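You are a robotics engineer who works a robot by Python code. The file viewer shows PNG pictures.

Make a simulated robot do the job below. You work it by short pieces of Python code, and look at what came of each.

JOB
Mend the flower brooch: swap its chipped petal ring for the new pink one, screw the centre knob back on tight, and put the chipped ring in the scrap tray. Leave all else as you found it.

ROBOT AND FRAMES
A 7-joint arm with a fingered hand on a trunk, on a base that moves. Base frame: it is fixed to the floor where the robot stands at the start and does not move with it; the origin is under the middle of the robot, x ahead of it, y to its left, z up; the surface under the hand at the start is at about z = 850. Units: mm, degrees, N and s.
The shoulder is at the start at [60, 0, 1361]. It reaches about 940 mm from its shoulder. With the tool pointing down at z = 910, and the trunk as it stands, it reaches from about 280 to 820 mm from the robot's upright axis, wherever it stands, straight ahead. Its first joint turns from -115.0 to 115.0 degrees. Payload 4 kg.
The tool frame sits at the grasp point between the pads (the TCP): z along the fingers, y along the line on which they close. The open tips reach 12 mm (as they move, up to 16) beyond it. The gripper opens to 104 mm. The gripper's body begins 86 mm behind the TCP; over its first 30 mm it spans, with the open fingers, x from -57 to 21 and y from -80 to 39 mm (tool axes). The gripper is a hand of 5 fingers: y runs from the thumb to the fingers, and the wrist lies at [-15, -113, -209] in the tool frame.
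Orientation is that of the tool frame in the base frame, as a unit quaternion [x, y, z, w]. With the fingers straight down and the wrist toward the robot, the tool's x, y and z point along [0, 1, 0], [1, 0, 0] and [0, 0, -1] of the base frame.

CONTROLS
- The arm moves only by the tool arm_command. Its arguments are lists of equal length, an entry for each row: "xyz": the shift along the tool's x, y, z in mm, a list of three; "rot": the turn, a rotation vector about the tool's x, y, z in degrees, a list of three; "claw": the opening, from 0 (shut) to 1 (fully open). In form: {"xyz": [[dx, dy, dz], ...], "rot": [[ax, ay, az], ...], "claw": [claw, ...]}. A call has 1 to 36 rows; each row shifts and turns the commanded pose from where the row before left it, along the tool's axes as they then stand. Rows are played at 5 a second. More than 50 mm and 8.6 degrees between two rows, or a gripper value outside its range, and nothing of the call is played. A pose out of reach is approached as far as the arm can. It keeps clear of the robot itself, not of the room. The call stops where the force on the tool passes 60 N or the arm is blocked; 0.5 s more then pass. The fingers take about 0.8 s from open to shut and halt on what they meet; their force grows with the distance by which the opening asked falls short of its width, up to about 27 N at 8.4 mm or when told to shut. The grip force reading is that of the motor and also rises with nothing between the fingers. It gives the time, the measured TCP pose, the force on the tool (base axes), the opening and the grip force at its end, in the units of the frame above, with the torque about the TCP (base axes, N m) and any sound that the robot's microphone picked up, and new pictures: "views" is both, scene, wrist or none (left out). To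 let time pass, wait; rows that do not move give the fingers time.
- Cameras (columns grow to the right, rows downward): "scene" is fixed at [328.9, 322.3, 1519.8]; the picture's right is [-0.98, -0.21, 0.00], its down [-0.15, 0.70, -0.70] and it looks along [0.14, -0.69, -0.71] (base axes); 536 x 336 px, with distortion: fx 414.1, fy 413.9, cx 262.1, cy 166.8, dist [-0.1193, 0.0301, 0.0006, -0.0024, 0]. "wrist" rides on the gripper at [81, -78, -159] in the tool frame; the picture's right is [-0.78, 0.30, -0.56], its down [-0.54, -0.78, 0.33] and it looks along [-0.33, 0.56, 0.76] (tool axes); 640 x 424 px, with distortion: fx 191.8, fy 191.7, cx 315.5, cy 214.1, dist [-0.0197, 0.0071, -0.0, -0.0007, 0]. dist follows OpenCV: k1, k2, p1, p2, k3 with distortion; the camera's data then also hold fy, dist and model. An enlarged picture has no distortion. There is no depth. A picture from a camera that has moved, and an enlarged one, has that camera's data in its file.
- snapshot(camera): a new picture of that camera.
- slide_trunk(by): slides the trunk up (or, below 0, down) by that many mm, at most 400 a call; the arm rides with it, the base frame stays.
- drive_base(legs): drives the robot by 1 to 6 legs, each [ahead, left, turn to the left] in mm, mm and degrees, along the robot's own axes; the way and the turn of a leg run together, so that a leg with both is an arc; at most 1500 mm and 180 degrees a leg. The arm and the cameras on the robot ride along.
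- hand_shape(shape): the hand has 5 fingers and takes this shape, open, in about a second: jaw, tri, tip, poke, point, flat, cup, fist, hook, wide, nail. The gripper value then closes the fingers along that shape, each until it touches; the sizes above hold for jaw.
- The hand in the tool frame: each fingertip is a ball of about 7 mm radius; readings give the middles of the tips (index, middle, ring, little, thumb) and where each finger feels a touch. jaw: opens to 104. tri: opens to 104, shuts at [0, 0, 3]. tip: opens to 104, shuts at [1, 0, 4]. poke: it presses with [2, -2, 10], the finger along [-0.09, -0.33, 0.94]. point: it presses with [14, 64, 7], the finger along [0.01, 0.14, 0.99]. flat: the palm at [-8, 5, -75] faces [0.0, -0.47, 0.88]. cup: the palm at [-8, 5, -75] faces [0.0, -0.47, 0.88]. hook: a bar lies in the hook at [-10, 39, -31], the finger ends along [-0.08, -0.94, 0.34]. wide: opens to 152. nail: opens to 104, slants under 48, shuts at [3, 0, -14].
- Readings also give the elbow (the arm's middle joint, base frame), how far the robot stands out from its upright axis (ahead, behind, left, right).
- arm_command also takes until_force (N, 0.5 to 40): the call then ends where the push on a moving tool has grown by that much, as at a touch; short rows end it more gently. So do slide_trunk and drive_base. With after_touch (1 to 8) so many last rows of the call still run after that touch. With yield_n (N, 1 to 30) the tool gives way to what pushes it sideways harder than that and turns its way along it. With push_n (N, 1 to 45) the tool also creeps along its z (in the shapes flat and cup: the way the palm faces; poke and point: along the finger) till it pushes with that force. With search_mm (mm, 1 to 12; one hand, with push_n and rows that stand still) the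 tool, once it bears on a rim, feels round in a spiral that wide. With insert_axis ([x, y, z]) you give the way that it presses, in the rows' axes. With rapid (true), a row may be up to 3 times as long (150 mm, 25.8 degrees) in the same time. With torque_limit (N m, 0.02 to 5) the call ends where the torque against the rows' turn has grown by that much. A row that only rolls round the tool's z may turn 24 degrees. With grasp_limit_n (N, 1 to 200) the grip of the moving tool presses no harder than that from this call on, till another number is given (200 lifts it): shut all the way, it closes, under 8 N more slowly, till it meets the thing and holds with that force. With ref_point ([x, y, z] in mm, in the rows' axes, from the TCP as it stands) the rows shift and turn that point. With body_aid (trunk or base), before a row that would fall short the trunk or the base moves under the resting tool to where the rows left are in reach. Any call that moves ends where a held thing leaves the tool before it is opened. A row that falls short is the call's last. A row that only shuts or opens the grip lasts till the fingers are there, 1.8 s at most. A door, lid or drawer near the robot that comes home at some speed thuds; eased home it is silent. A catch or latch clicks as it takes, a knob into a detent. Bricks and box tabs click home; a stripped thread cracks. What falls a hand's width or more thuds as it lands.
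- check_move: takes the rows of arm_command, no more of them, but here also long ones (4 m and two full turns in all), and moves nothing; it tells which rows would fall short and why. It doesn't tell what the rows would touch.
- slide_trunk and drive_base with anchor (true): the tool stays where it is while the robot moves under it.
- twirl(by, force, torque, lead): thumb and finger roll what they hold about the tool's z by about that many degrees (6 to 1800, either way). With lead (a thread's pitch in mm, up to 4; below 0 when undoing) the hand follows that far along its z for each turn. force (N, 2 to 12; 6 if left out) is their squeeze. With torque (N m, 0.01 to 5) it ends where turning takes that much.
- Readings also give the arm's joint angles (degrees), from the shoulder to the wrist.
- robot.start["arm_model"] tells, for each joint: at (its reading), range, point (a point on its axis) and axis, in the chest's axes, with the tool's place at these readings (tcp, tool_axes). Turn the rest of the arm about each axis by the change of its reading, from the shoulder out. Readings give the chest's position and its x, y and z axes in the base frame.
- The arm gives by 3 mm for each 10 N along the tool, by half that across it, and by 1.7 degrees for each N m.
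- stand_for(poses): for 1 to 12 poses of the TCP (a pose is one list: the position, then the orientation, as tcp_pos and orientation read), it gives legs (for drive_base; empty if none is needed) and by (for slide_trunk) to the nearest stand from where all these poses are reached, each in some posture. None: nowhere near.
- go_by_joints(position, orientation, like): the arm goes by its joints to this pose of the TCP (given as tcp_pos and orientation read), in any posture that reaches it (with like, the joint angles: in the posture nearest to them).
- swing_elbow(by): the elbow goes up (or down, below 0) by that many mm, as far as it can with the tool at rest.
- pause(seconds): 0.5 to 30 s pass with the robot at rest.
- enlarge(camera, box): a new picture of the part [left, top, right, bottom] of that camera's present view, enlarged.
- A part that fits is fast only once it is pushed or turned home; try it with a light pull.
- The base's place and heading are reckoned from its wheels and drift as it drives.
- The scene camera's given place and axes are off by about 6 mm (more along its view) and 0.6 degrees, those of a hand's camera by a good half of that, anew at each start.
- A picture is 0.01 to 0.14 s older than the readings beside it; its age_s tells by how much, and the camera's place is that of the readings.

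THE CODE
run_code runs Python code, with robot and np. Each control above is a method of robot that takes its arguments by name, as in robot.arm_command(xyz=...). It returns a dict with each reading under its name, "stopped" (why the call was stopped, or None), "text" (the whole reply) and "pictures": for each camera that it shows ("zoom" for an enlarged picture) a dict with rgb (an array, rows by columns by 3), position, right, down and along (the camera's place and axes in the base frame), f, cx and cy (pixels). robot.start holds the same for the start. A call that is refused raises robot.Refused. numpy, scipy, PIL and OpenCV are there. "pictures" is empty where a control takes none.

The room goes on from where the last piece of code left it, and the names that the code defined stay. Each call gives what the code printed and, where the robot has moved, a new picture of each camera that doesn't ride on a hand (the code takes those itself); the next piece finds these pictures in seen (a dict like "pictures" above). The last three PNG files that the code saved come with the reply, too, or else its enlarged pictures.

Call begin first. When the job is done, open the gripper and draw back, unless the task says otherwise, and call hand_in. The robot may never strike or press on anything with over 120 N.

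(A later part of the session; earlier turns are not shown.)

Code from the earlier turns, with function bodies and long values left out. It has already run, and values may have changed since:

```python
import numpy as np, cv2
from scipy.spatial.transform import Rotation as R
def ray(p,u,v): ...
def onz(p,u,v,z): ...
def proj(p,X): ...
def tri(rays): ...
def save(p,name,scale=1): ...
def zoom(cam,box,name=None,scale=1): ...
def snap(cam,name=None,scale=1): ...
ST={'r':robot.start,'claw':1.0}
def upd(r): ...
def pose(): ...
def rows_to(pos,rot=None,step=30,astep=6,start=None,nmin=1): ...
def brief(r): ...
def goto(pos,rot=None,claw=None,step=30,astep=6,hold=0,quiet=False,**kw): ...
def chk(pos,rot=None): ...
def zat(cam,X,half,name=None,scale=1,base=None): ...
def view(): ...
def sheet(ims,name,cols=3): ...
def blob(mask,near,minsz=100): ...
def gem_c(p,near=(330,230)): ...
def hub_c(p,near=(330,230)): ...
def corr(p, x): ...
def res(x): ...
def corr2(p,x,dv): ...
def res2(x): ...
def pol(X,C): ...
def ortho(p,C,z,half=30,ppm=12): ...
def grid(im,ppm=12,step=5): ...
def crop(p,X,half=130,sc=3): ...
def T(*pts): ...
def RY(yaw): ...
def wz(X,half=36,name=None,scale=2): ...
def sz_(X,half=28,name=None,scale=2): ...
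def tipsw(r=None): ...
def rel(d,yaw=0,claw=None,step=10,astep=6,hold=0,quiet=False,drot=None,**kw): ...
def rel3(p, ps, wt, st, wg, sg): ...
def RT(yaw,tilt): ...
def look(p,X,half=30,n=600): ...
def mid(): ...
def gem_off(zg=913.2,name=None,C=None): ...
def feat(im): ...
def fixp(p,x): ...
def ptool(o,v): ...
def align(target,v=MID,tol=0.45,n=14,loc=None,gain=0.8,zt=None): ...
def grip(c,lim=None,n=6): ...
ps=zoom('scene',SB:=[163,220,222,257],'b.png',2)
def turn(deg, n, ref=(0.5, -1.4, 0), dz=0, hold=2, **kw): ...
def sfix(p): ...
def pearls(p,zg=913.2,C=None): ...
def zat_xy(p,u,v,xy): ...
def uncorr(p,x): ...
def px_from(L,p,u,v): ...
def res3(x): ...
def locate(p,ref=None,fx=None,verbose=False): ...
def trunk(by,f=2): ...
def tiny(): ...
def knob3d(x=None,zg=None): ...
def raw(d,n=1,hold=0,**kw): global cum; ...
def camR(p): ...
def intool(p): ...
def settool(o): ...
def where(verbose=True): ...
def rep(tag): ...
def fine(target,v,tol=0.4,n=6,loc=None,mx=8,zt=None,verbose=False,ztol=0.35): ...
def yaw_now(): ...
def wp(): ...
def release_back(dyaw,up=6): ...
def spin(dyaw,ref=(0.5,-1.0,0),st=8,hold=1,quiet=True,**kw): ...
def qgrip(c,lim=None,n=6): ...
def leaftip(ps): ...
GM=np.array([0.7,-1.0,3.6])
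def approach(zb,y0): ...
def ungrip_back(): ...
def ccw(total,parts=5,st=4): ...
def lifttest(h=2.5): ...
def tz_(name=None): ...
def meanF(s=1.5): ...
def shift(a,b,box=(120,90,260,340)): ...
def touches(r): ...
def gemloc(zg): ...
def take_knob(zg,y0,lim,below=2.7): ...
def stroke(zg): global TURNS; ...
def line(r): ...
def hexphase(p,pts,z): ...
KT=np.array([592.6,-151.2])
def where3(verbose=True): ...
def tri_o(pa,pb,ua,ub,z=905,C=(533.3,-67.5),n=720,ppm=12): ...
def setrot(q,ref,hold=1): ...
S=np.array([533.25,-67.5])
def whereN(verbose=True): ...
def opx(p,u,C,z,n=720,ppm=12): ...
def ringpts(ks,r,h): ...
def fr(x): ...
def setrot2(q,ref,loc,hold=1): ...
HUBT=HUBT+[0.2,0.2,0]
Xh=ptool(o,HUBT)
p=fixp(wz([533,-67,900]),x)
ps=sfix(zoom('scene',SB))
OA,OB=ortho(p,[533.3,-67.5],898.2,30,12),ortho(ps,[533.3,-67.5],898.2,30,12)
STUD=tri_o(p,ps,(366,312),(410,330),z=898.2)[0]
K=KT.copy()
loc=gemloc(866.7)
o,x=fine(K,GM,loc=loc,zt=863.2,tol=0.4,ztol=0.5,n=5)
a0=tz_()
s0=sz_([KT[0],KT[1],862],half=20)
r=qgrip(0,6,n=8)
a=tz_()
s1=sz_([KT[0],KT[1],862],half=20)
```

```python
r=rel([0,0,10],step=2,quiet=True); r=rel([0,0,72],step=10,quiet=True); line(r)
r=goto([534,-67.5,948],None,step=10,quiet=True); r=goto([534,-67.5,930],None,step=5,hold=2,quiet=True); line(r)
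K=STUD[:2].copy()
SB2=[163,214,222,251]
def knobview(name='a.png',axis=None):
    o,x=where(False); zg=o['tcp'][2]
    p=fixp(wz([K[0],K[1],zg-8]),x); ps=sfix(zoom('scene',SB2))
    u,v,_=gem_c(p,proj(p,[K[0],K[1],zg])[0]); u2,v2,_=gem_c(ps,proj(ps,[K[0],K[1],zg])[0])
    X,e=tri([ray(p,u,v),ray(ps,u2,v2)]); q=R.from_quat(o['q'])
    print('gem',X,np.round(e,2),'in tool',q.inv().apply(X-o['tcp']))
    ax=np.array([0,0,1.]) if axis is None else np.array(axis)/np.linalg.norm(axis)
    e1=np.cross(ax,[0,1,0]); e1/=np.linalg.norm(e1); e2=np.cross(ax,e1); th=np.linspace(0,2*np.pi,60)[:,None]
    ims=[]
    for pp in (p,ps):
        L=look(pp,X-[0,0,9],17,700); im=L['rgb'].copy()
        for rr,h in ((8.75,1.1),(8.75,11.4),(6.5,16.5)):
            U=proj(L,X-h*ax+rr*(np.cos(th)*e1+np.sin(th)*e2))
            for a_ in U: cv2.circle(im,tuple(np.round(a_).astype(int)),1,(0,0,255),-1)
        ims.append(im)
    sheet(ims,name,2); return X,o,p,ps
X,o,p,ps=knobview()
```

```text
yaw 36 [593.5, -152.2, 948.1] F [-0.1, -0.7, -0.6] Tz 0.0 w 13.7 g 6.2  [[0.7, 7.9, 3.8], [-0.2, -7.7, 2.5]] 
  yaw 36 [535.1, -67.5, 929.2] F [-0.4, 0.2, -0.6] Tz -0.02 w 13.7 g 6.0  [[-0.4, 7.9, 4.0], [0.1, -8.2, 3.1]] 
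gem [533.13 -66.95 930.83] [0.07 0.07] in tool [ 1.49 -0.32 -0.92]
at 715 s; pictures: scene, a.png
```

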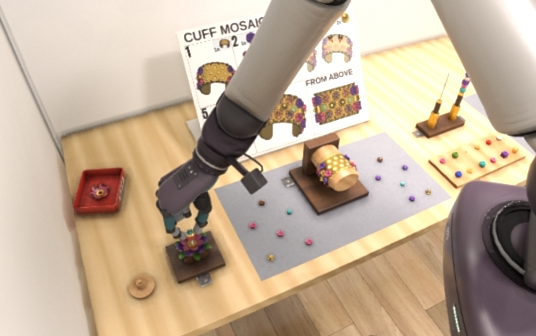

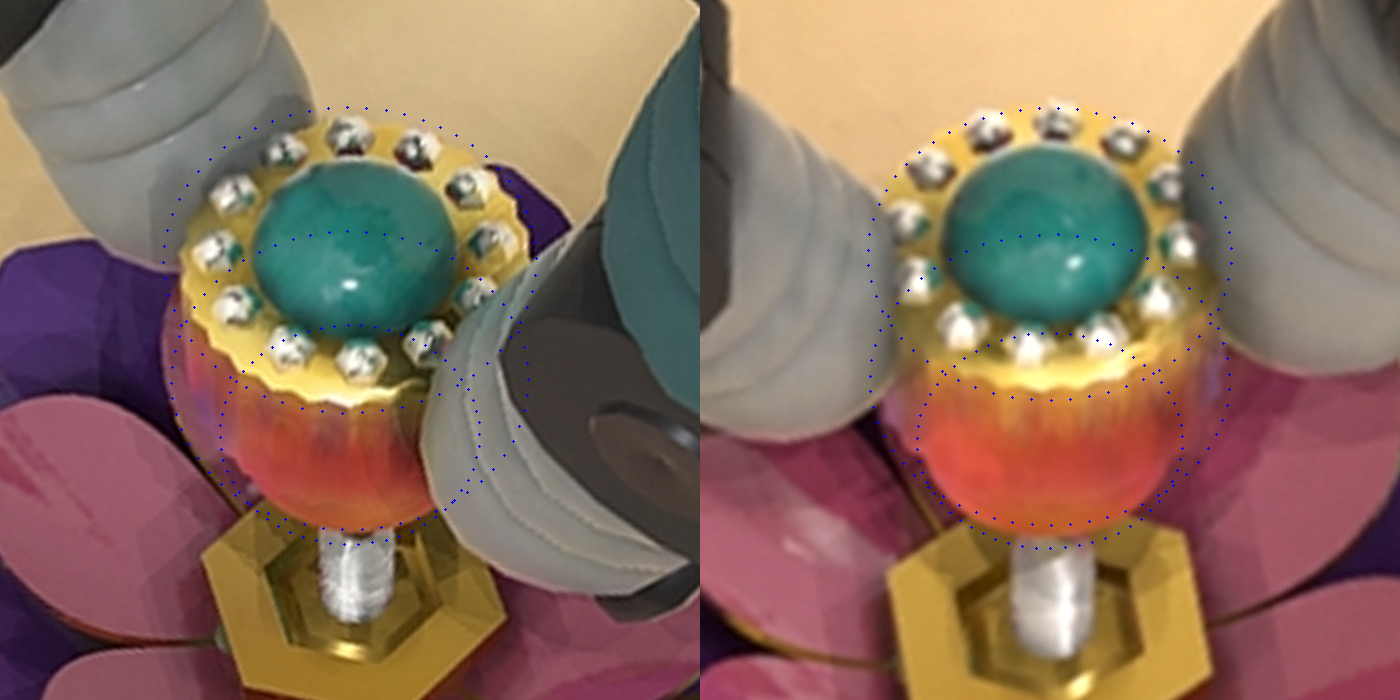

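```python
GT=np.array([1.4,-0.35,-0.9])
o,x=fine(K,GT,zt=923,tol=0.25,n=6,mx=4,ztol=0.6)
X,o,p,ps=knobview('b.png')
r=rel([0,0,-8],step=0.3,until_force=1.5,quiet=True); line(r)
print(meanF(1))
X,o,p,ps=knobview()
```

```text
fine: 2 err [ 0.03 -0.04 -0.39] at [533.31 -67.34 923.39]
gem [533.11 -67.24 923.54] [0.11 0.11] in tool [ 1.6  -0.44 -1.06]
stop: stopped in row 25: the force on the tool changed by as much as was asked; the commanded pose now lies on the row's line, as far along as the tool got | pos [535.2, -68.8, 917.5] rv [ 0.  0. 36.] F [0.5, 0.6, 0.4] T [-0.02, 0.02, 0.02] w 13.7 g 6.2
    touch: [[0.6, 8.3, 4.5], -, -, -, [-0.1, -7.4, 2.9]]
    joints allow a turn about the tool's z of: [250.0, -290.0]
    stopped in row 25: the force on the tool changed by as much as was asked; the commanded pose now lies on the row's line, as far along as the tool got
  yaw 36 [535.2, -68.8, 917.5] F [0.5, 0.6, 0.4] Tz 0.02 w 13.7 g 6.2 stopped in row 25: the force on the tool changed by as much as was asked; the commanded pose now lies on the row's line, as far along as the tool got [[0.6, 8.3, 4.5], [-0.1, -7.4, 2.9]] 
[ 0.11  0.27 -0.32]
gem [532.8  -67.14 917.93] [0.08 0.08] in tool [ 1.73 -0.5  -0.9 ]
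at 723 s; pictures: scene, b.png, a.png
```

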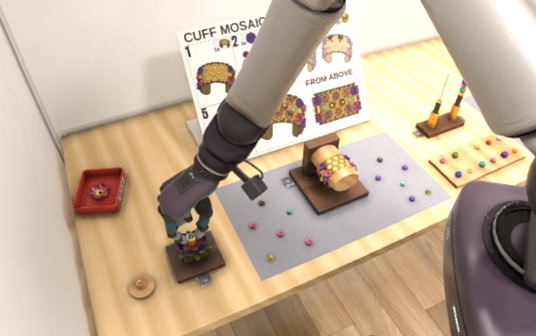

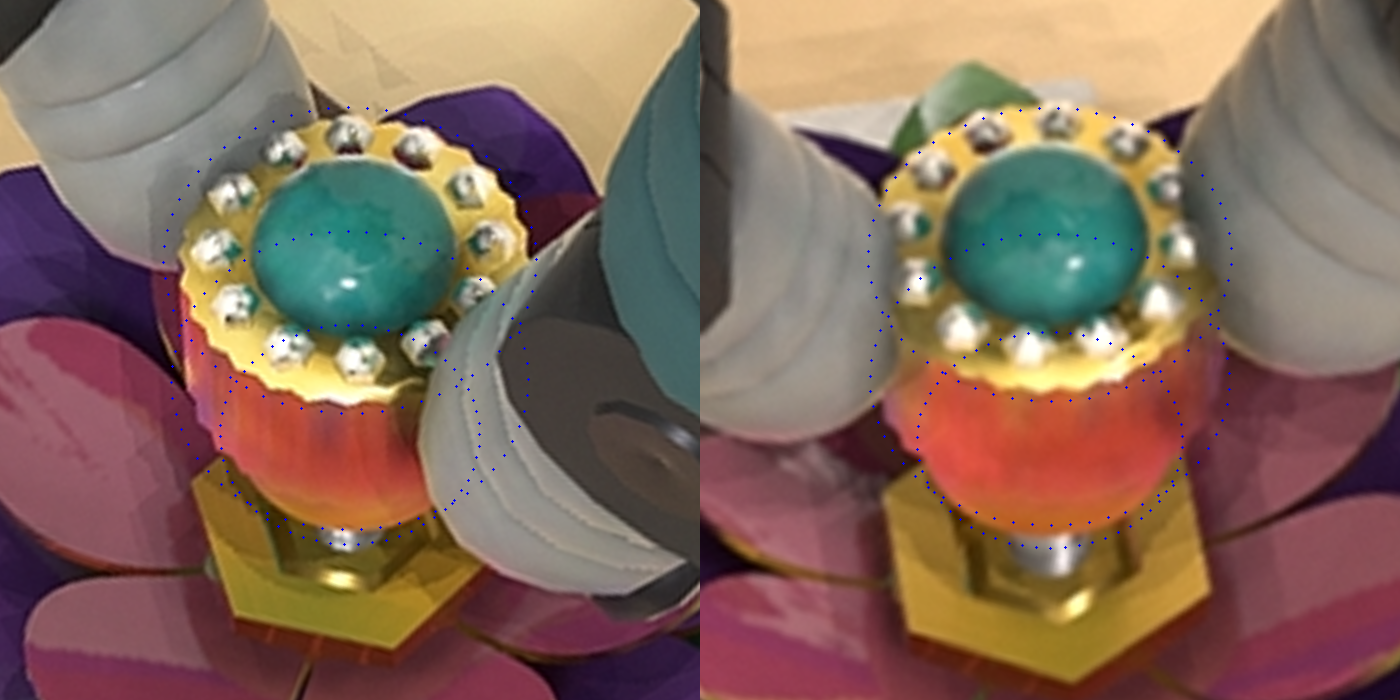

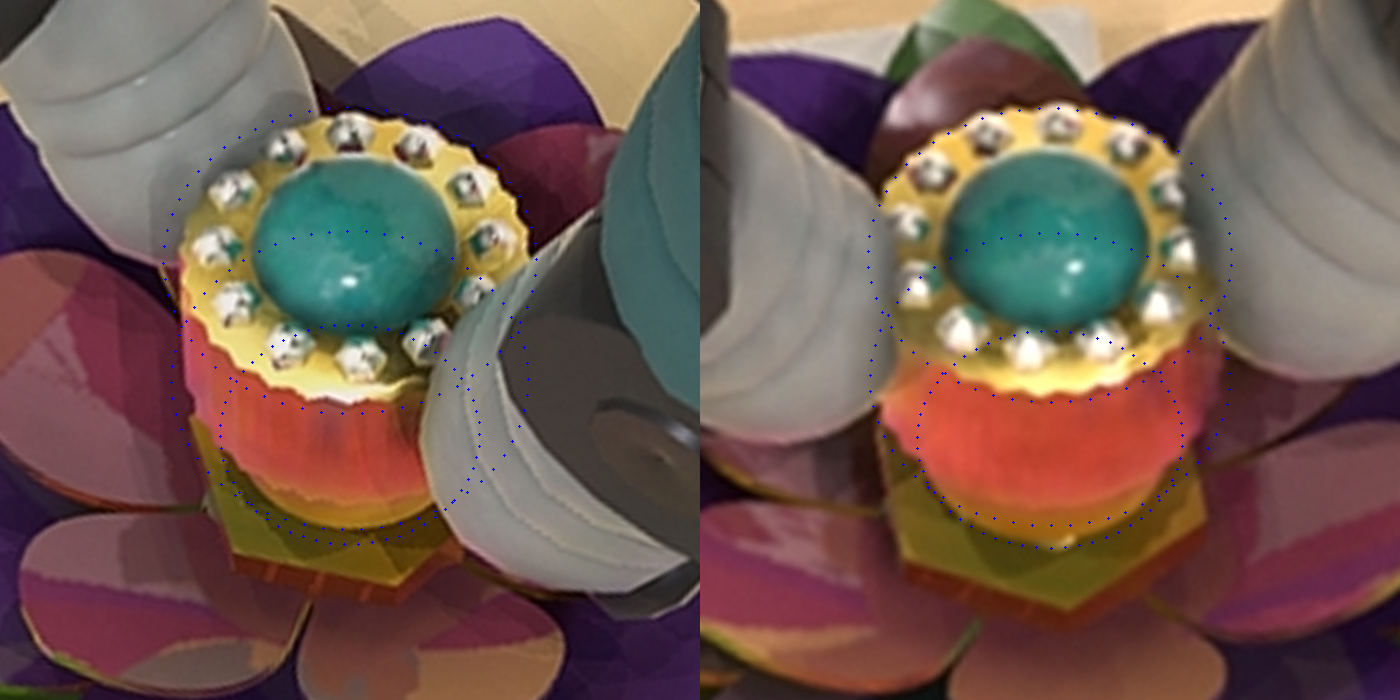

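```python
r=rel([0,0,-2.5],step=0.3,until_force=2.5,quiet=True); line(r); print(meanF(1))
X,p,ps=knob3d(zg=917.3)
GM=np.array([1.0,-0.6,3.6])
def cw(total,parts=3,st=4,dz=0.0,lim=0.3):
    for i in range(parts):
        n=int(np.ceil(abs(total/parts)/st))
        r=upd(robot.arm_command(xyz=[[0,0,dz/parts/n]]*n,rot=[[0,0,total/parts/n]]*n,claw=[ST['claw']]*n,ref_point=[GM[0],GM[1],0],torque_limit=lim)); line(r)
        if r['stopped']: return False
    return True
ok=ccw(90,3); print(meanF(1)); tiny()
```

```text
stop: stopped in row 5: the force on the tool changed by as much as was asked; the commanded pose now lies on the row's line, as far along as the tool got | pos [535.3, -68.8, 917.4] rv [ 0.  0. 36.] F [-0.5, 1.0, 1.2] T [-0.02, 0.0, -0.04] w 13.8 g 6.5
    touch: [[0.0, 8.3, 3.9], -, -, -, [-0.3, -8.4, 3.0]]
    joints allow a turn about the tool's z of: [250.0, -290.0]
    stopped in row 5: the force on the tool changed by as much as was asked; the commanded pose now lies on the row's line, as far along as the tool got
  yaw 36 [535.3, -68.8, 917.4] F [-0.5, 1.0, 1.2] Tz -0.04 w 13.8 g 6.5 stopped in row 5: the force on the tool changed by as much as was asked; the commanded pose now lies on the row's line, as far along as the tool got [[0.0, 8.3, 3.9], [-0.3, -8.4, 3.0]] 
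[-0.08  0.24  0.47]
gem3d [532.78 -67.16 917.73] [0.02 0.02] wrist on axis [533.35 -67.26 916.87] scene on axis [533.01 -67.56 917.13] pearls (np.float64(22.0), np.float64(18.7))
  yaw 66 [535.0, -69.7, 917.7] F [3.5, -1.3, 1.9] Tz -0.09 w 12.7 g 5.2  [[2.5, 9.6, 4.3], [1.0, -6.3, 3.2]] 
  yaw 96 [535.2, -65.5, 917.6] F [3.5, 0.6, 3.3] Tz -0.02 w 12.1 g 5.8  [[3.0, 7.2, 4.7], [2.5, -6.5, 4.8]] 
  yaw 126 [534.7, -66.4, 917.4] F [3.0, 2.0, 4.2] Tz -0.04 w 11.7 g 6.1  [[3.2, 6.0, 5.0], [-1.4, -9.1, 8.2]] 
[2.08 1.29 6.08]
at 732 s; pictures: scene, z.png
```

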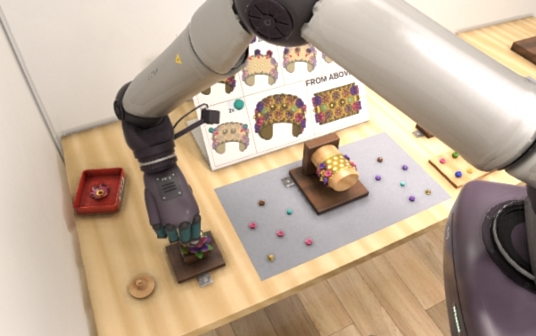

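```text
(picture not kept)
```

```python
a=tz_(); s1=zoom('scene',SB); save(a,'a.png',2); save(s1,'b.png',2); print(ST['r']['fingertips'],ST['r']['joint angles'])
```

```text
[[1.4, 8.2, 2.9], [-7.4, -2.2, -59.0], [-24.9, -4.3, -65.3], [-37.1, -4.6, -69.8], [-0.4, -8.4, 3.0]] [7.9, 66.0, -12.9, 68.0, -146.5, -81.4, 22.0]
at 732 s; pictures: a.png, b.png
```

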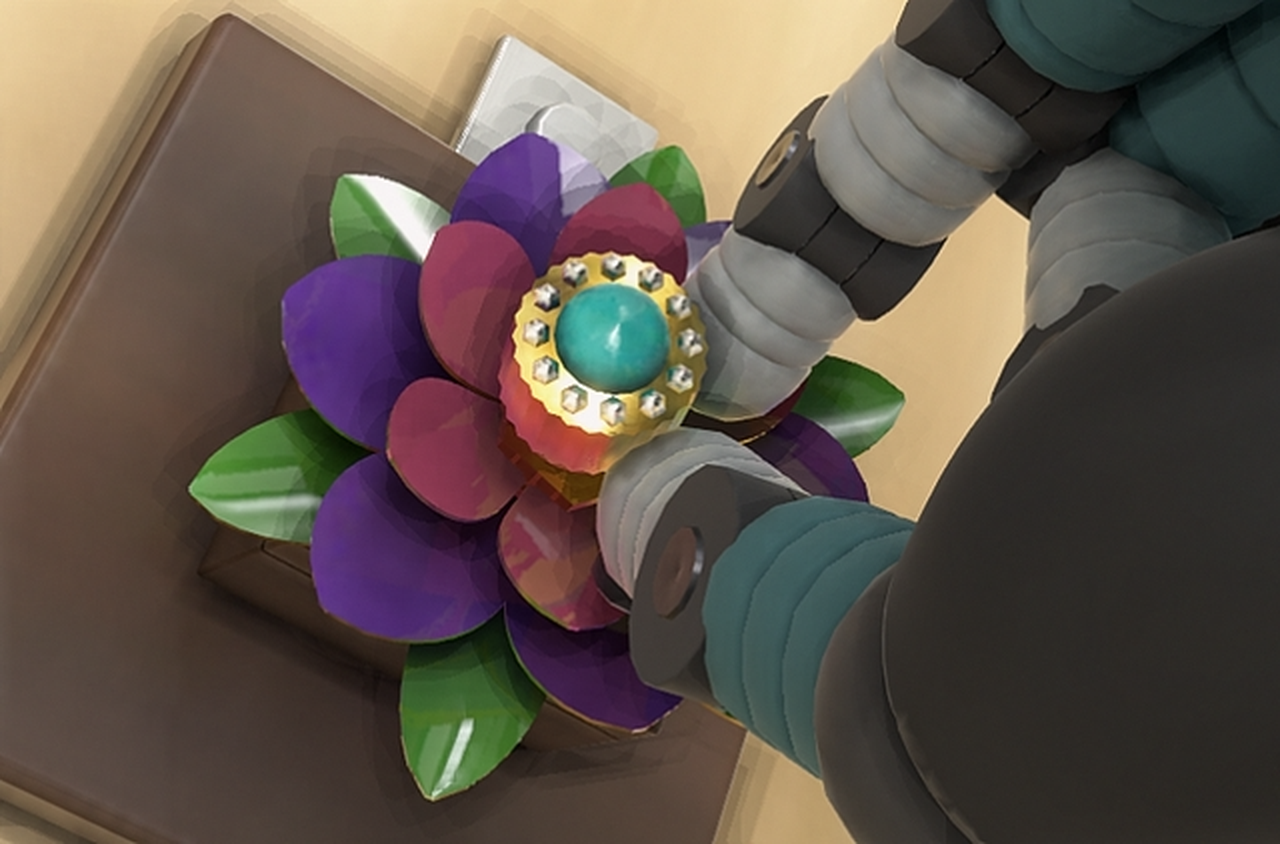

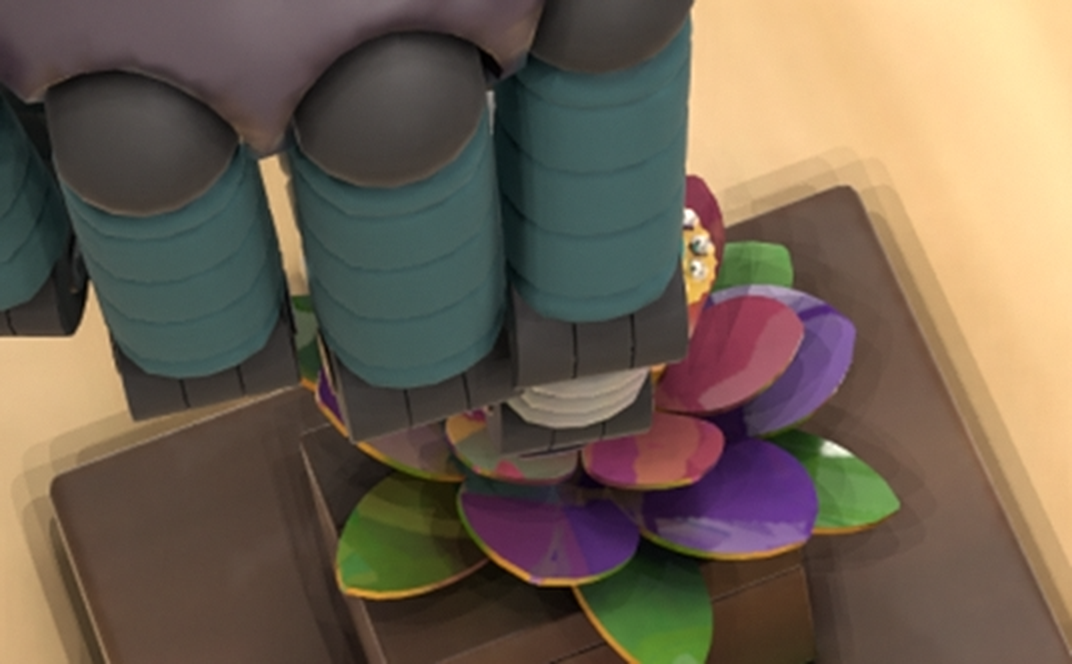

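```python
ims=[]
for c,h in ((0.05,0.7),(0.09,0.7),(0.13,0.7),(0.17,0.5),(0.21,0.5),(0.25,0.5)):
    r=rel([0,0,h],claw=c,hold=2,quiet=True); line(r); print('     ',r['fingertips'][0],r['fingertips'][4]); ims.append(tz_()['rgb'])
sheet([ims[1],ims[3],ims[5],zoom('scene',SB)['rgb']],'a.png',2)
```

```text
yaw 126 [535.0, -66.0, 919.0] F [1.6, 2.1, 5.9] Tz -0.02 w 8.9 g 6.0  [[1.8, 6.5, 6.1], [1.6, -8.1, 7.7]] 
      [1.4, 8.2, 2.9] [1.1, -9.3, 2.0]
  yaw 126 [535.2, -66.6, 918.9] F [1.0, 0.5, 2.4] Tz 0.0 w 10.2 g 4.7  [[3.2, 4.6, 5.9], [-0.2, -7.9, 7.8]] 
      [1.3, 6.6, 2.5] [0.1, -7.5, 1.3]
  yaw 126 [535.0, -66.6, 918.4] F [0.8, 2.2, 1.9] Tz 0.0 w 14.8 g 0.0  [[0.9, 5.7, 6.3], [0.1, -9.0, 7.9]] 
      [0.6, 8.6, 1.8] [0.1, -8.8, 1.0]
  yaw 126 [535.1, -66.5, 918.9] F [0.1, 0.5, -0.1] Tz 0.01 w 18.0 g 2.6  [[3.3, 7.6, 3.4], None] 
      [1.3, 14.2, 2.8] [0.5, -14.7, 2.1]
  yaw 126 [533.9, -66.5, 919.0] F [-0.1, 0.9, 0.3] Tz 0.01 w 24.2 g 0.0   
      [-0.2, 18.2, 4.9] [-0.3, -19.0, 3.8]
  yaw 126 [533.9, -66.4, 919.4] F [0.3, -0.2, -0.2] Tz -0.01 w 28.0 g 0.1   
      [0.0, 20.3, 3.5] [0.1, -21.5, 3.4]
at 741 s; pictures: scene, a.png
```

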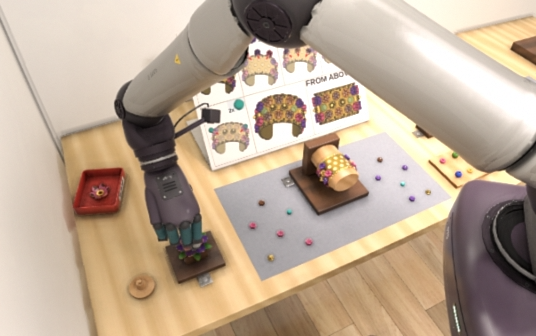

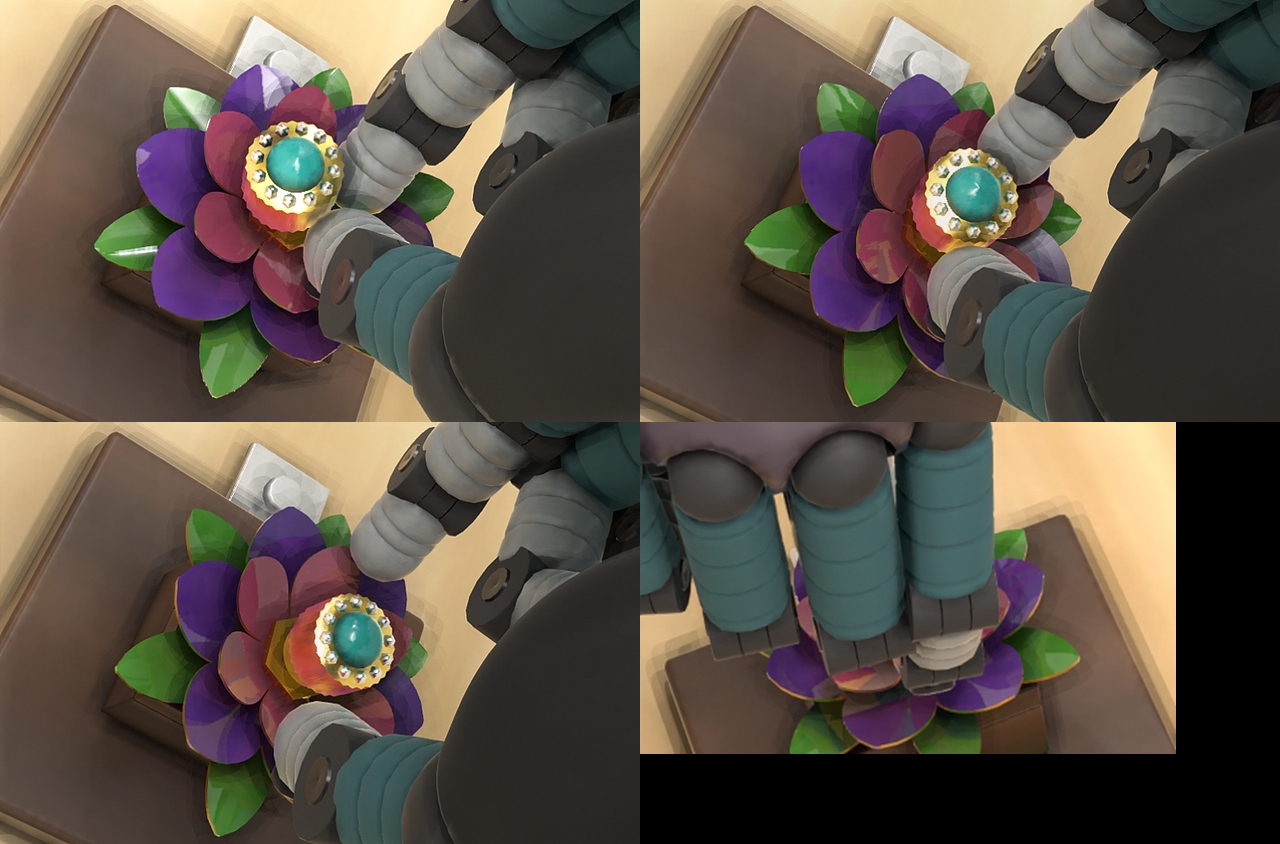

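```python
GM=np.array([0.5,-0.7,3.6])
rel([0,0,7],quiet=True); r=spin(36-yaw_now(),ref=(GM[0],GM[1],0)); line(r)
X,p,ps=knob3d(zg=917.5); print(leaftip(ps))
sheet([look(p,X-[0,0,12],30,700)['rgb'],look(ps,X-[0,0,12],30,700)['rgb']],'a.png',2)
```

```text
yaw 36 [536.6, -67.8, 926.9] F [-1.5, 0.5, -0.4] Tz 0.01 w 28.2 g 0.0   
gem3d [533.28 -66.95 917.31] [0.01 0.01] wrist on axis [533.4  -66.98 917.14] scene on axis [533.47 -67.31 916.74] pearls (np.float64(1.6), np.float64(24.0))
[430.17 232.07]
at 745 s; pictures: scene, a.png
```

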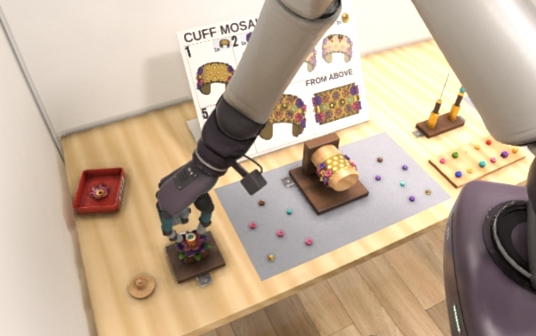

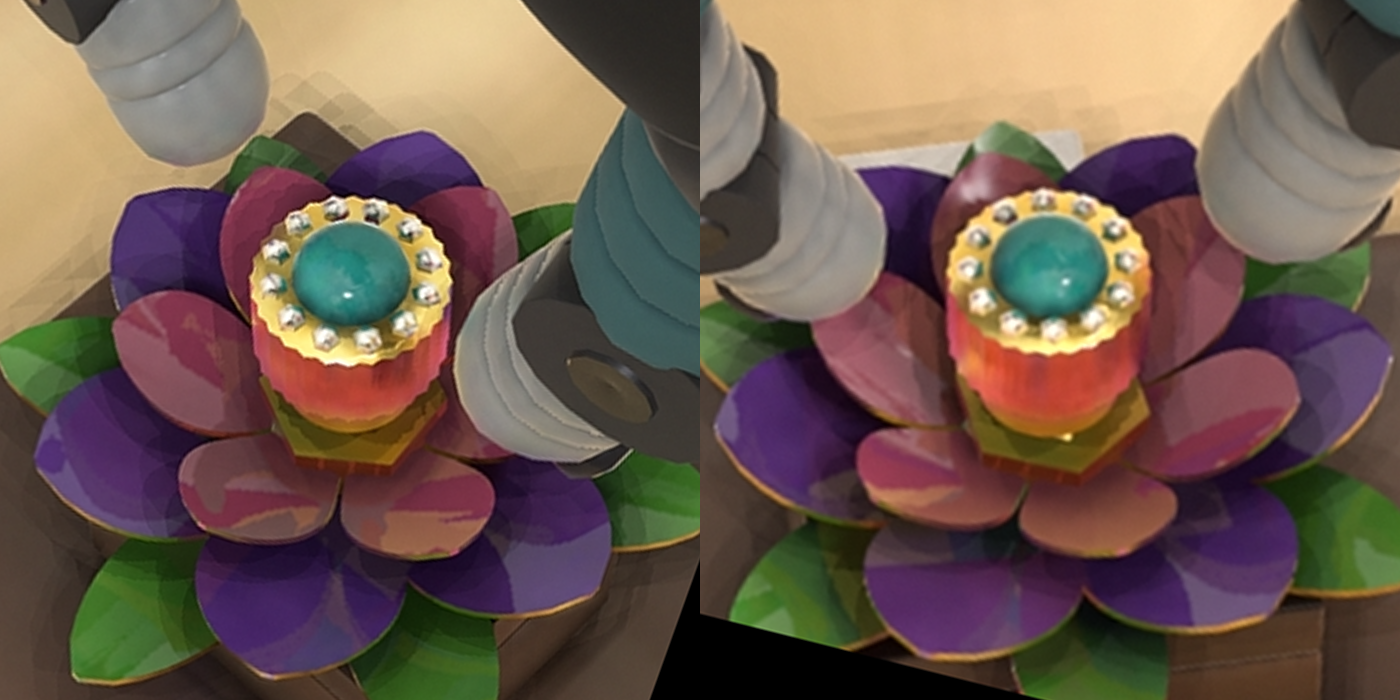

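```python
K=X[:2].copy(); CL=0.07
def take_knob(zg,y0,lim,below=3.0,zmin=912.6):
    if abs(y0-yaw_now())>1: spin(y0-yaw_now(),ref=(GM[0],GM[1],0))
    for k in range(3):
        loc=gemloc(zg) if y0!=36 else where
        fine(K,GM,loc=loc,tol=0.6,n=3)
        fine(K,GM,loc=loc,zt=max(zmin,zg-below)+0.3*k,tol=0.5,ztol=0.5,n=5)
        r=qgrip(CL,lim,n=10); t=touches(r)
        if all(a is not None and a[2]<7 and abs(a[1])<12 for a in t): return True
        print('bad grip'); qgrip(0.22,n=5); rel([0,0,4],quiet=True)
    return False
def gemtool():
    p=intool(tz_()); u,v,_=gem_c(p,(352,210)); o_,d_=ray(p,u,v); return np.round((o_+d_*(0-o_[2])/d_[2])[:2],1)
def cw(total,part=15,st=4,dz=0.0,lim=0.3,tmax=None):
    parts=int(round(total/part)); g0=gemtool()
    for i in range(parts):
        n=int(np.ceil(part/st))
        r=upd(robot.arm_command(xyz=[[0,0,dz/parts/n]]*n,rot=[[0,0,part/n]]*n,claw=[ST['claw']]*n,ref_point=[GM[0],GM[1],0],torque_limit=lim)); line(r)
        g=gemtool(); a=pearls(tz_(),ST['r']['tcp_pos'][2],C=ST['r']['tcp_pos'])[0]; print('      gem in tool',g,'pearls vs hand',round((a-yaw_now())%30,1))
        t=touches(r)
        if r['stopped'] or np.hypot(*r['contact_force'][:2])>3.5 or r['contact_force'][2]>5 or np.linalg.norm(g-g0)>2.0 or any(a is None or a[2]>7.5 for a in t): print('HALT'); return False
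        if tmax and r['wrist_torque'][2]>tmax: print('TIGHT?'); return False
    return True
if take_knob(917.3,96,8,below=3.3):
    r=rel([0,0,-0.6],quiet=True,step=0.3); line(r)
    ok=cw(120,dz=0.3)
sheet([tz_()['rgb'],zoom('scene',SB)['rgb']],'a.png',2)
```

```text
fine: 1 err [0.16 0.19 0.  ] at [533.12 -67.15 923.52]
fine: 2 err [-0.17  0.05  0.2 ] at [533.45 -67.   913.8 ]
  yaw 96 [534.3, -67.3, 916.5] F [0.4, 0.6, -0.8] Tz 0.01 w 12.5 g 8.1  [[0.4, 7.5, 3.9], [1.3, -7.8, 3.0]] 
  yaw 96 [534.3, -67.3, 916.5] F [0.1, 0.2, 0.1] Tz 0.02 w 12.5 g 7.7  [[0.7, 8.6, 3.7], [1.3, -7.4, 2.5]] 
  yaw 81 [533.7, -66.8, 916.6] F [-0.2, 0.9, 0.2] Tz -0.02 w 12.6 g 8.7  [[0.5, 7.8, 5.4], [1.1, -8.9, 3.0]] 
      gem in tool [ 0.6 -0.5] pearls vs hand 22.2
  yaw 66 [533.8, -66.8, 916.5] F [-0.1, -0.3, 0.5] Tz 0.0 w 13.1 g 8.1  [[-0.4, 8.0, 4.9], [1.1, -9.2, 2.8]] 
      gem in tool [ 0.5 -0.5] pearls vs hand 22.3
  yaw 51 [533.9, -67.0, 916.5] F [-0.4, 0.1, 0.5] Tz -0.01 w 13.1 g 8.4  [[-0.5, 7.6, 3.7], [0.9, -9.1, 3.3]] 
      gem in tool [ 0.5 -0.6] pearls vs hand 22.1
  yaw 36 [534.0, -67.2, 916.8] F [-0.9, -0.1, 0.2] Tz 0.03 w 12.3 g 8.1  [[0.0, 8.4, 3.3], [1.0, -8.4, 2.7]] 
      gem in tool [ 0.4 -0.1] pearls vs hand 25.2
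  yaw 21 [533.6, -69.0, 917.0] F [-0.6, -0.8, 0.3] Tz 0.01 w 12.1 g 8.4  [[0.6, 8.1, 3.8], [1.9, -7.9, 3.3]] 
      gem in tool [ 1.1 -0.2] pearls vs hand 22.2
  yaw 6 [533.5, -68.9, 917.1] F [-0.7, -0.1, 0.4] Tz 0.02 w 12.1 g 8.0  [[1.5, 7.6, 3.5], [2.1, -7.6, 3.2]] 
      gem in tool [ 1.1 -0.1] pearls vs hand 22.4
  yaw -9 [533.6, -69.5, 917.0] F [0.3, -0.1, -0.1] Tz 0.01 w 12.0 g 8.4  [[1.7, 8.6, 4.2], [1.7, -8.2, 3.5]] 
      gem in tool [ 1. -0.] pearls vs hand 21.2
  yaw -24 [533.2, -69.1, 917.6] F [0.1, 0.7, 2.2] Tz 0.0 w 13.2 g 8.0  [[1.3, 7.8, 4.3], [0.4, -8.0, 3.3]] 
      gem in tool [0.2 0.3] pearls vs hand 23.0
at 763 s; pictures: scene, a.png
```

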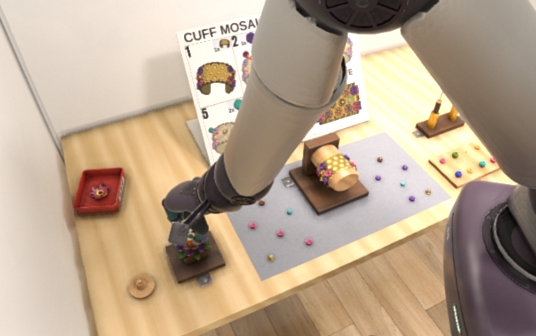

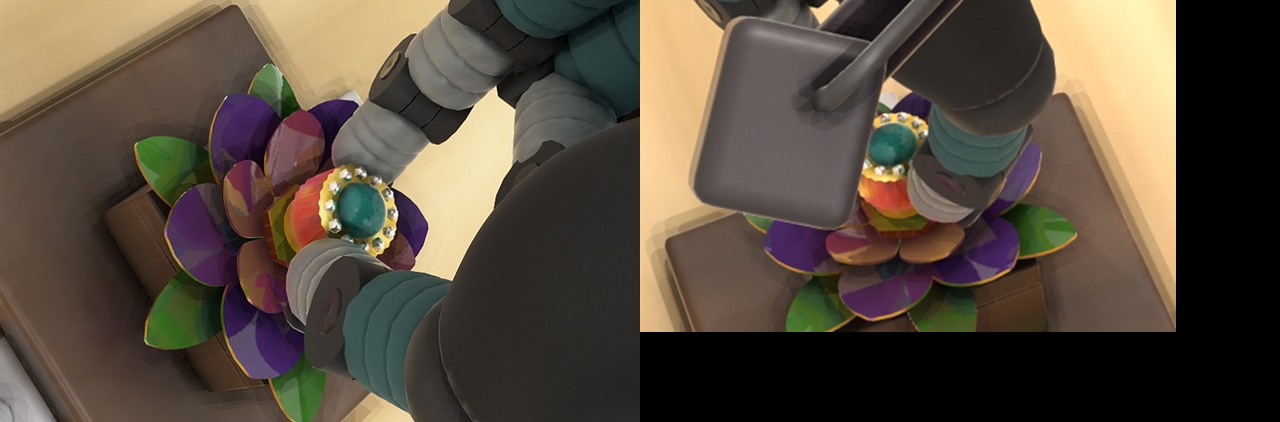

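```python
a=tz_(); r=rel([0,0,3.5],hold=1,quiet=True,step=1.0); F=meanF(2); b=tz_(); print('LIFT F',F,'flower shift',shift(a,b,(140,90,270,340)))
sheet([a['rgb'],b['rgb']],'a.png',2)
r=rel([0,0,-3.3],hold=1,quiet=True,step=0.6,until_force=2.5); line(r)
```

```text
LIFT F [-0.21  0.05 -1.04] flower shift [-1  2]
  yaw -24 [534.5, -68.4, 918.0] F [-0.4, 1.2, 0.3] Tz -0.02 w 12.8 g 8.1  [[0.6, 7.7, 3.6], [1.4, -8.1, 2.3]]
at 768 s; pictures: scene, a.png
```

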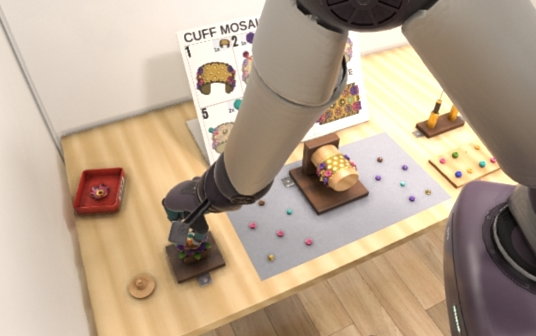

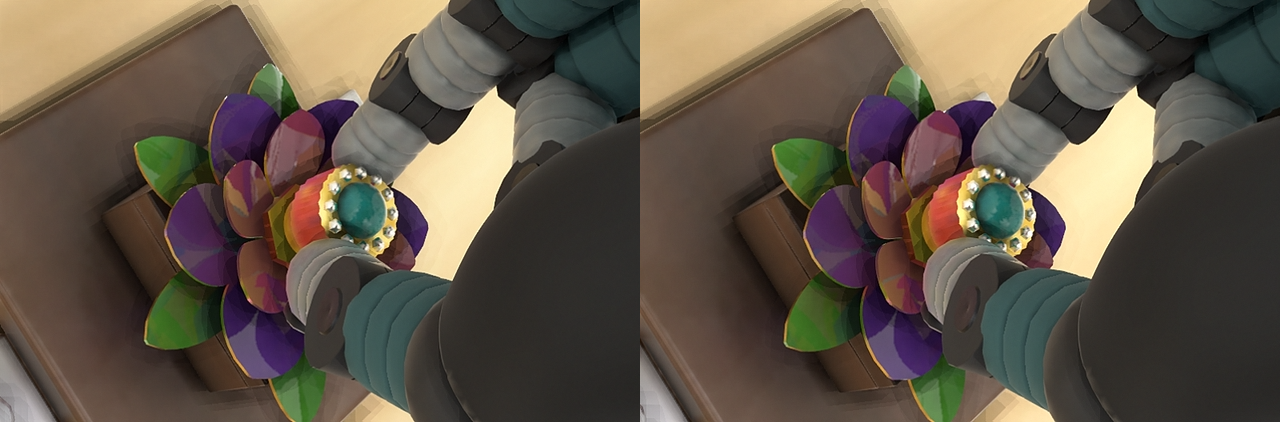

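```python
def ungrip_back():
    ST['claw']=0.22; upd(robot.arm_command(xyz=[[0,0,0]]*6,rot=[[0,0,0]]*6,claw=[0.22]*6)); rel([0,0,7],quiet=True); r=spin(36-yaw_now(),ref=(GM[0],GM[1],0))
def cw(total,part=20,st=4,dz=0.0,lim=0.3,tmax=None,verbose=False):
    parts=int(round(total/part)); g0=gemtool(); log=[]
    for i in range(parts):
        n=int(np.ceil(part/st))
        r=upd(robot.arm_command(xyz=[[0,0,dz/parts/n]]*n,rot=[[0,0,part/n]]*n,claw=[ST['claw']]*n,ref_point=[GM[0],GM[1],0],torque_limit=lim))
        g=gemtool(); a=pearls(tz_(),ST['r']['tcp_pos'][2],C=ST['r']['tcp_pos'])[0]; t=touches(r)
        log.append((r['wrist_torque'][2],float(round((a-yaw_now())%30))))
        bad=r['stopped'] or np.hypot(*r['contact_force'][:2])>3.5 or r['contact_force'][2]>5 or np.linalg.norm(g-g0)>2.0 or any(a is None or a[2]>7.5 for a in t)
        if verbose or bad: line(r); print('      gem in tool',g,log[-1])
        if bad: print('HALT',log); return False
        if tmax and r['wrist_torque'][2]>tmax: print('TIGHT?',log); return False
    print('   Tz, pearls vs hand',log); return True
ungrip_back(); X,p,ps=knob3d(zg=917); CWT=120
def cwstroke(zg,lim=8,y0=96,tot=120):
    global CWT
    if not take_knob(zg,y0,lim,below=3.2): return None
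    if not cw(tot,dz=0.25,tmax=0.09): return None
    CWT+=tot; ungrip_back(); X,p,ps=knob3d(zg=zg); print('turned',CWT); sheet([p['rgb'],ps['rgb']],'a.png',2); return X
for k in range(3):
    zg=X[2]; K=0.3*K+0.7*X[:2]
    X=cwstroke(zg)
    if X is None: break
```

```text
gem3d [532.96 -67.35 917.19] [0.07 0.07] wrist on axis [533.2  -67.41 916.93] scene on axis [532.84 -67.19 917.34] pearls (np.float64(27.8), np.float64(23.4))
fine: 2 err [ 0.38 -0.34  0.  ] at [532.68 -66.89 920.44]
fine: 3 err [ 0.46 -0.11  0.24] at [532.59 -67.12 913.75]
  yaw 96 [533.1, -66.9, 918.5] F [-0.6, 1.2, 0.1] Tz -0.02 w 12.5 g 8.0  [[0.8, 7.2, 4.6], [0.8, -9.0, 1.4]] 
   Tz, pearls vs hand [(0.01, 23.0), (0.03, 20.0), (0.0, 19.0), (0.04, 22.0), (0.05, 19.0), (0.0, 21.0)]
gem3d [532.96 -66.85 916.95] [0.09 0.09] wrist on axis [533.11 -66.91 916.87] scene on axis [533.1  -67.2  916.29] pearls (np.float64(26.8), np.float64(22.6))
turned 240
fine: 0 err [0.27 0.27 0.  ] at [532.71 -67.24 921.78]
fine: 3 err [-0.46  0.04  0.46] at [533.44 -67.   913.29]
  yaw 96 [535.4, -67.9, 917.9] F [0.2, 0.6, 0.0] Tz 0.03 w 13.9 g 7.8  [[0.2, 8.8, 3.5], [1.1, -8.5, 3.5]] 
   Tz, pearls vs hand [(0.0, 23.0), (0.06, 21.0), (0.0, 20.0), (-0.01, 23.0), (-0.01, 23.0), (0.02, 22.0)]
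gem3d [533.17 -66.77 916.73] [0.02 0.02] wrist on axis [533.02 -66.74 916.99] scene on axis [533.21 -66.84 916.59] pearls (np.float64(27.1), np.float64(23.4))
turned 360
fine: 0 err [0.35 0.14 0.  ] at [532.77 -66.96 920.3 ]
fine: 3 err [0.22 0.12 0.01] at [532.89 -66.95 913.53]
  yaw 96 [533.4, -66.1, 917.2] F [-0.5, 0.9, 0.5] Tz 0.01 w 12.5 g 8.0  [[-0.3, 8.4, 4.0], [1.8, -8.0, 3.1]] 
   Tz, pearls vs hand [(-0.03, 21.0), (-0.02, 21.0), (0.02, 21.0), (0.02, 21.0), (-0.02, 22.0), (0.0, 22.0)]
gem3d [532.89 -67.11 916.53] [0.01 0.01] wrist on axis [533.06 -67.14 916.26] scene on axis [532.83 -66.98 916.75] pearls (np.float64(27.9), np.float64(23.0))
turned 480
at 838 s; pictures: scene, a.png
```

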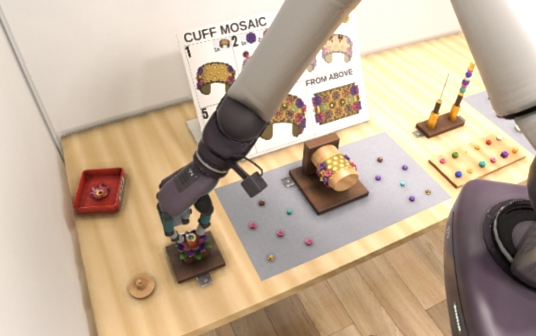

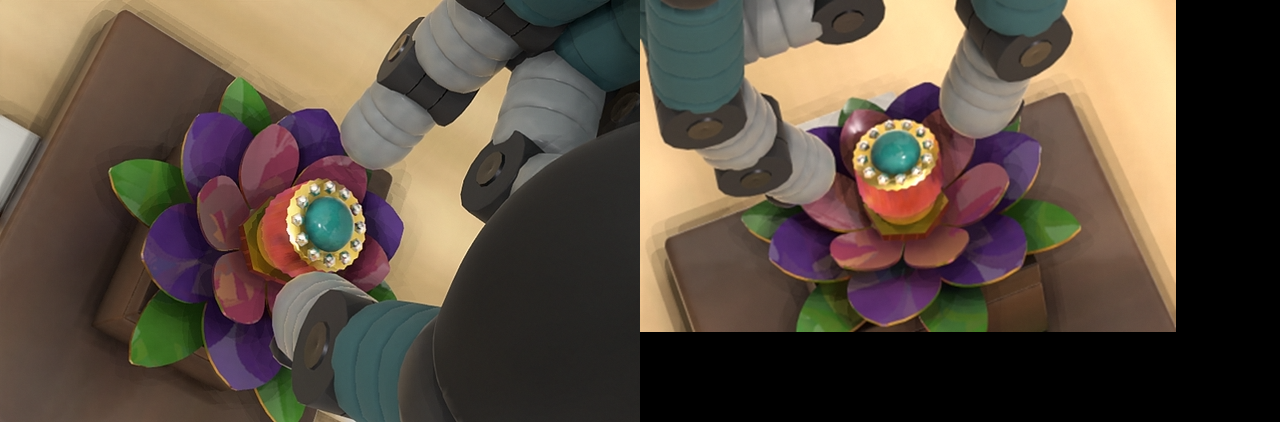

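```python
for k in range(4):
    zg=X[2]; K=0.3*K+0.7*X[:2]
    X=cwstroke(zg)
    if X is None: sheet([tz_()['rgb'],zoom('scene',SB)['rgb']],'a.png',2); break
```

```text
fine: 0 err [0.39 0.44 0.  ] at [532.57 -67.47 921.54]
fine: 4 err [-0.19 -0.41  0.4 ] at [533.15 -66.62 912.93]
  yaw 96 [534.6, -67.4, 917.0] F [0.2, 0.0, 0.1] Tz -0.02 w 12.6 g 8.2  [[0.8, 8.6, 3.9], [1.8, -8.4, 3.2]] 
   Tz, pearls vs hand [(0.01, 23.0), (0.03, 21.0), (0.04, 20.0), (0.03, 22.0), (-0.01, 22.0), (0.03, 22.0)]
gem3d [532.95 -67.04 916.05] [0.02 0.02] wrist on axis [532.96 -67.04 916.  ] scene on axis [532.95 -67.03 916.08] pearls (np.float64(28.2), np.float64(16.7))
turned 600
fine: 0 err [0.21 0.09 0.  ] at [532.74 -67.13 919.82]
fine: 2 err [-0.04 -0.24  0.16] at [532.99 -66.8  912.69]
  yaw 96 [533.7, -65.3, 916.6] F [-0.3, 0.4, -0.7] Tz 0.02 w 12.8 g 7.6  [[0.1, 6.8, 3.4], [1.4, -9.1, 2.9]] 
   Tz, pearls vs hand [(0.01, 23.0), (0.03, 22.0), (-0.01, 21.0), (0.0, 22.0), (0.0, 22.0), (0.04, 22.0)]
gem3d [533.01 -66.95 915.79] [0. 0.] wrist on axis [532.97 -66.95 915.86] scene on axis [533.03 -66.99 915.73] pearls (np.float64(27.2), np.float64(22.2))
turned 720
fine: 2 err [-0.32 -0.1   0.  ] at [533.31 -66.88 917.83]
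fine: 2 err [ 0.25 -0.1   0.16] at [532.75 -66.88 912.44]
  yaw 96 [534.9, -66.6, 915.2] F [-0.3, 1.0, 0.4] Tz 0.01 w 15.4 g 8.6  [[0.4, 8.3, 2.8], [1.4, -9.1, 2.6]] 
   Tz, pearls vs hand [(-0.03, 21.0), (-0.02, 22.0), (0.02, 21.0), (-0.01, 20.0), (0.0, 20.0), (0.01, 20.0)]
gem3d [533.16 -67.03 915.61] [0.04 0.04] wrist on axis [532.99 -67.02 915.95] scene on axis [533.08 -66.93 915.72] pearls (np.float64(26.2), np.float64(22.0))
turned 840
fine: 2 err [-0.33 -0.02  0.  ] at [533.44 -67.   920.  ]
fine: 5 err [-0.59  0.04  0.32] at [533.7  -67.06 912.28]
  yaw 96 [534.7, -66.6, 917.0] F [-0.2, 0.5, -0.3] Tz 0.01 w 14.2 g 8.4  [[-0.7, 6.7, 4.2], [1.4, -9.2, 1.8]] 
   Tz, pearls vs hand [(0.0, 20.0), (0.02, 20.0), (0.0, 19.0), (0.01, 19.0), (0.01, 20.0), (-0.03, 20.0)]
gem3d [533.19 -66.91 915.61] [0.01 0.01] wrist on axis [533.14 -66.9  915.67] scene on axis [533.22 -66.96 915.54] pearls (np.float64(26.2), np.float64(22.7))
turned 960
at 927 s; pictures: scene, a.png
```

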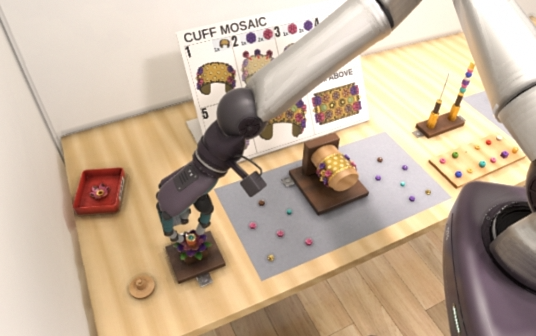

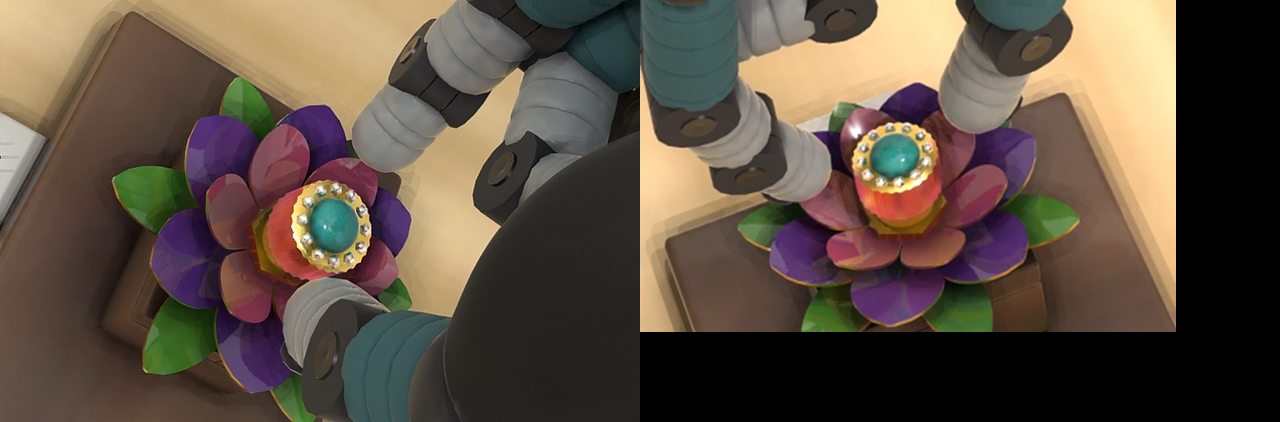

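```python
for k in range(3):
    zg=X[2]; K=0.3*K+0.7*X[:2]
    X=cwstroke(zg,lim=9)
    if X is None: sheet([tz_()['rgb'],zoom('scene',SB)['rgb']],'a.png',2); break
```

```text
fine: 1 err [-0.54 -0.05  0.  ] at [533.7  -66.89 919.57]
fine: 3 err [-0.02 -0.17 -0.27] at [533.18 -66.77 912.87]
  yaw 96 [533.3, -66.1, 916.9] F [-0.2, 0.4, 0.1] Tz -0.03 w 12.4 g 8.8  [[1.5, 6.8, 3.6], [0.7, -9.6, 2.8]] 
   Tz, pearls vs hand [(0.02, 21.0), (0.01, 21.0), (-0.04, 20.0), (0.0, 16.0), (0.03, 20.0), (0.0, 20.0)]
gem3d [533.18 -66.87 915.2 ] [0.04 0.04] wrist on axis [533.17 -66.88 915.27] scene on axis [533.19 -66.92 915.07] pearls (np.float64(24.7), np.float64(21.6))
turned 1080
fine: 0 err [0.28 0.23 0.  ] at [532.9  -67.13 918.94]
fine: 5 err [-0.42 -0.22  0.87] at [533.59 -66.67 911.73]
  yaw 96 [535.6, -67.1, 915.1] F [-0.6, 1.1, -0.3] Tz 0.01 w 12.2 g 9.0  [[0.1, 6.8, 4.5], [0.9, -8.5, 1.7]] 
   Tz, pearls vs hand [(0.02, 20.0), (0.02, 17.0), (-0.01, 19.0), (-0.02, 19.0), (-0.01, 20.0), (0.01, 21.0)]
gem3d [533.06 -66.85 915.  ] [0. 0.] wrist on axis [533.18 -66.87 914.81] scene on axis [533.1  -66.93 914.86] pearls (np.float64(25.6), np.float64(21.0))
turned 1200
fine: 2 err [-0.45 -0.33  0.  ] at [533.54 -66.53 920.25]
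fine: 5 err [0.06 0.   0.97] at [533.03 -66.87 911.63]
  yaw 96 [535.2, -67.8, 916.2] F [1.0, 0.7, 0.6] Tz 0.03 w 13.6 g 8.0  [[0.4, 8.7, 4.2], [0.4, -7.9, 3.0]] 
  yaw -4 [534.0, -67.1, 916.2] F [0.4, 0.6, 0.5] Tz 0.05 w 14.2 g 9.2  [[0.1, 8.8, 3.0], [-1.4, -7.9, 2.6]] 
      gem in tool [-1.3  0.6] (0.05, 27.0)
HALT [(0.01, 23.0), (-0.02, 21.0), (0.02, 21.0), (0.0, 26.0), (0.05, 27.0)]
at 989 s; pictures: scene, a.png
```

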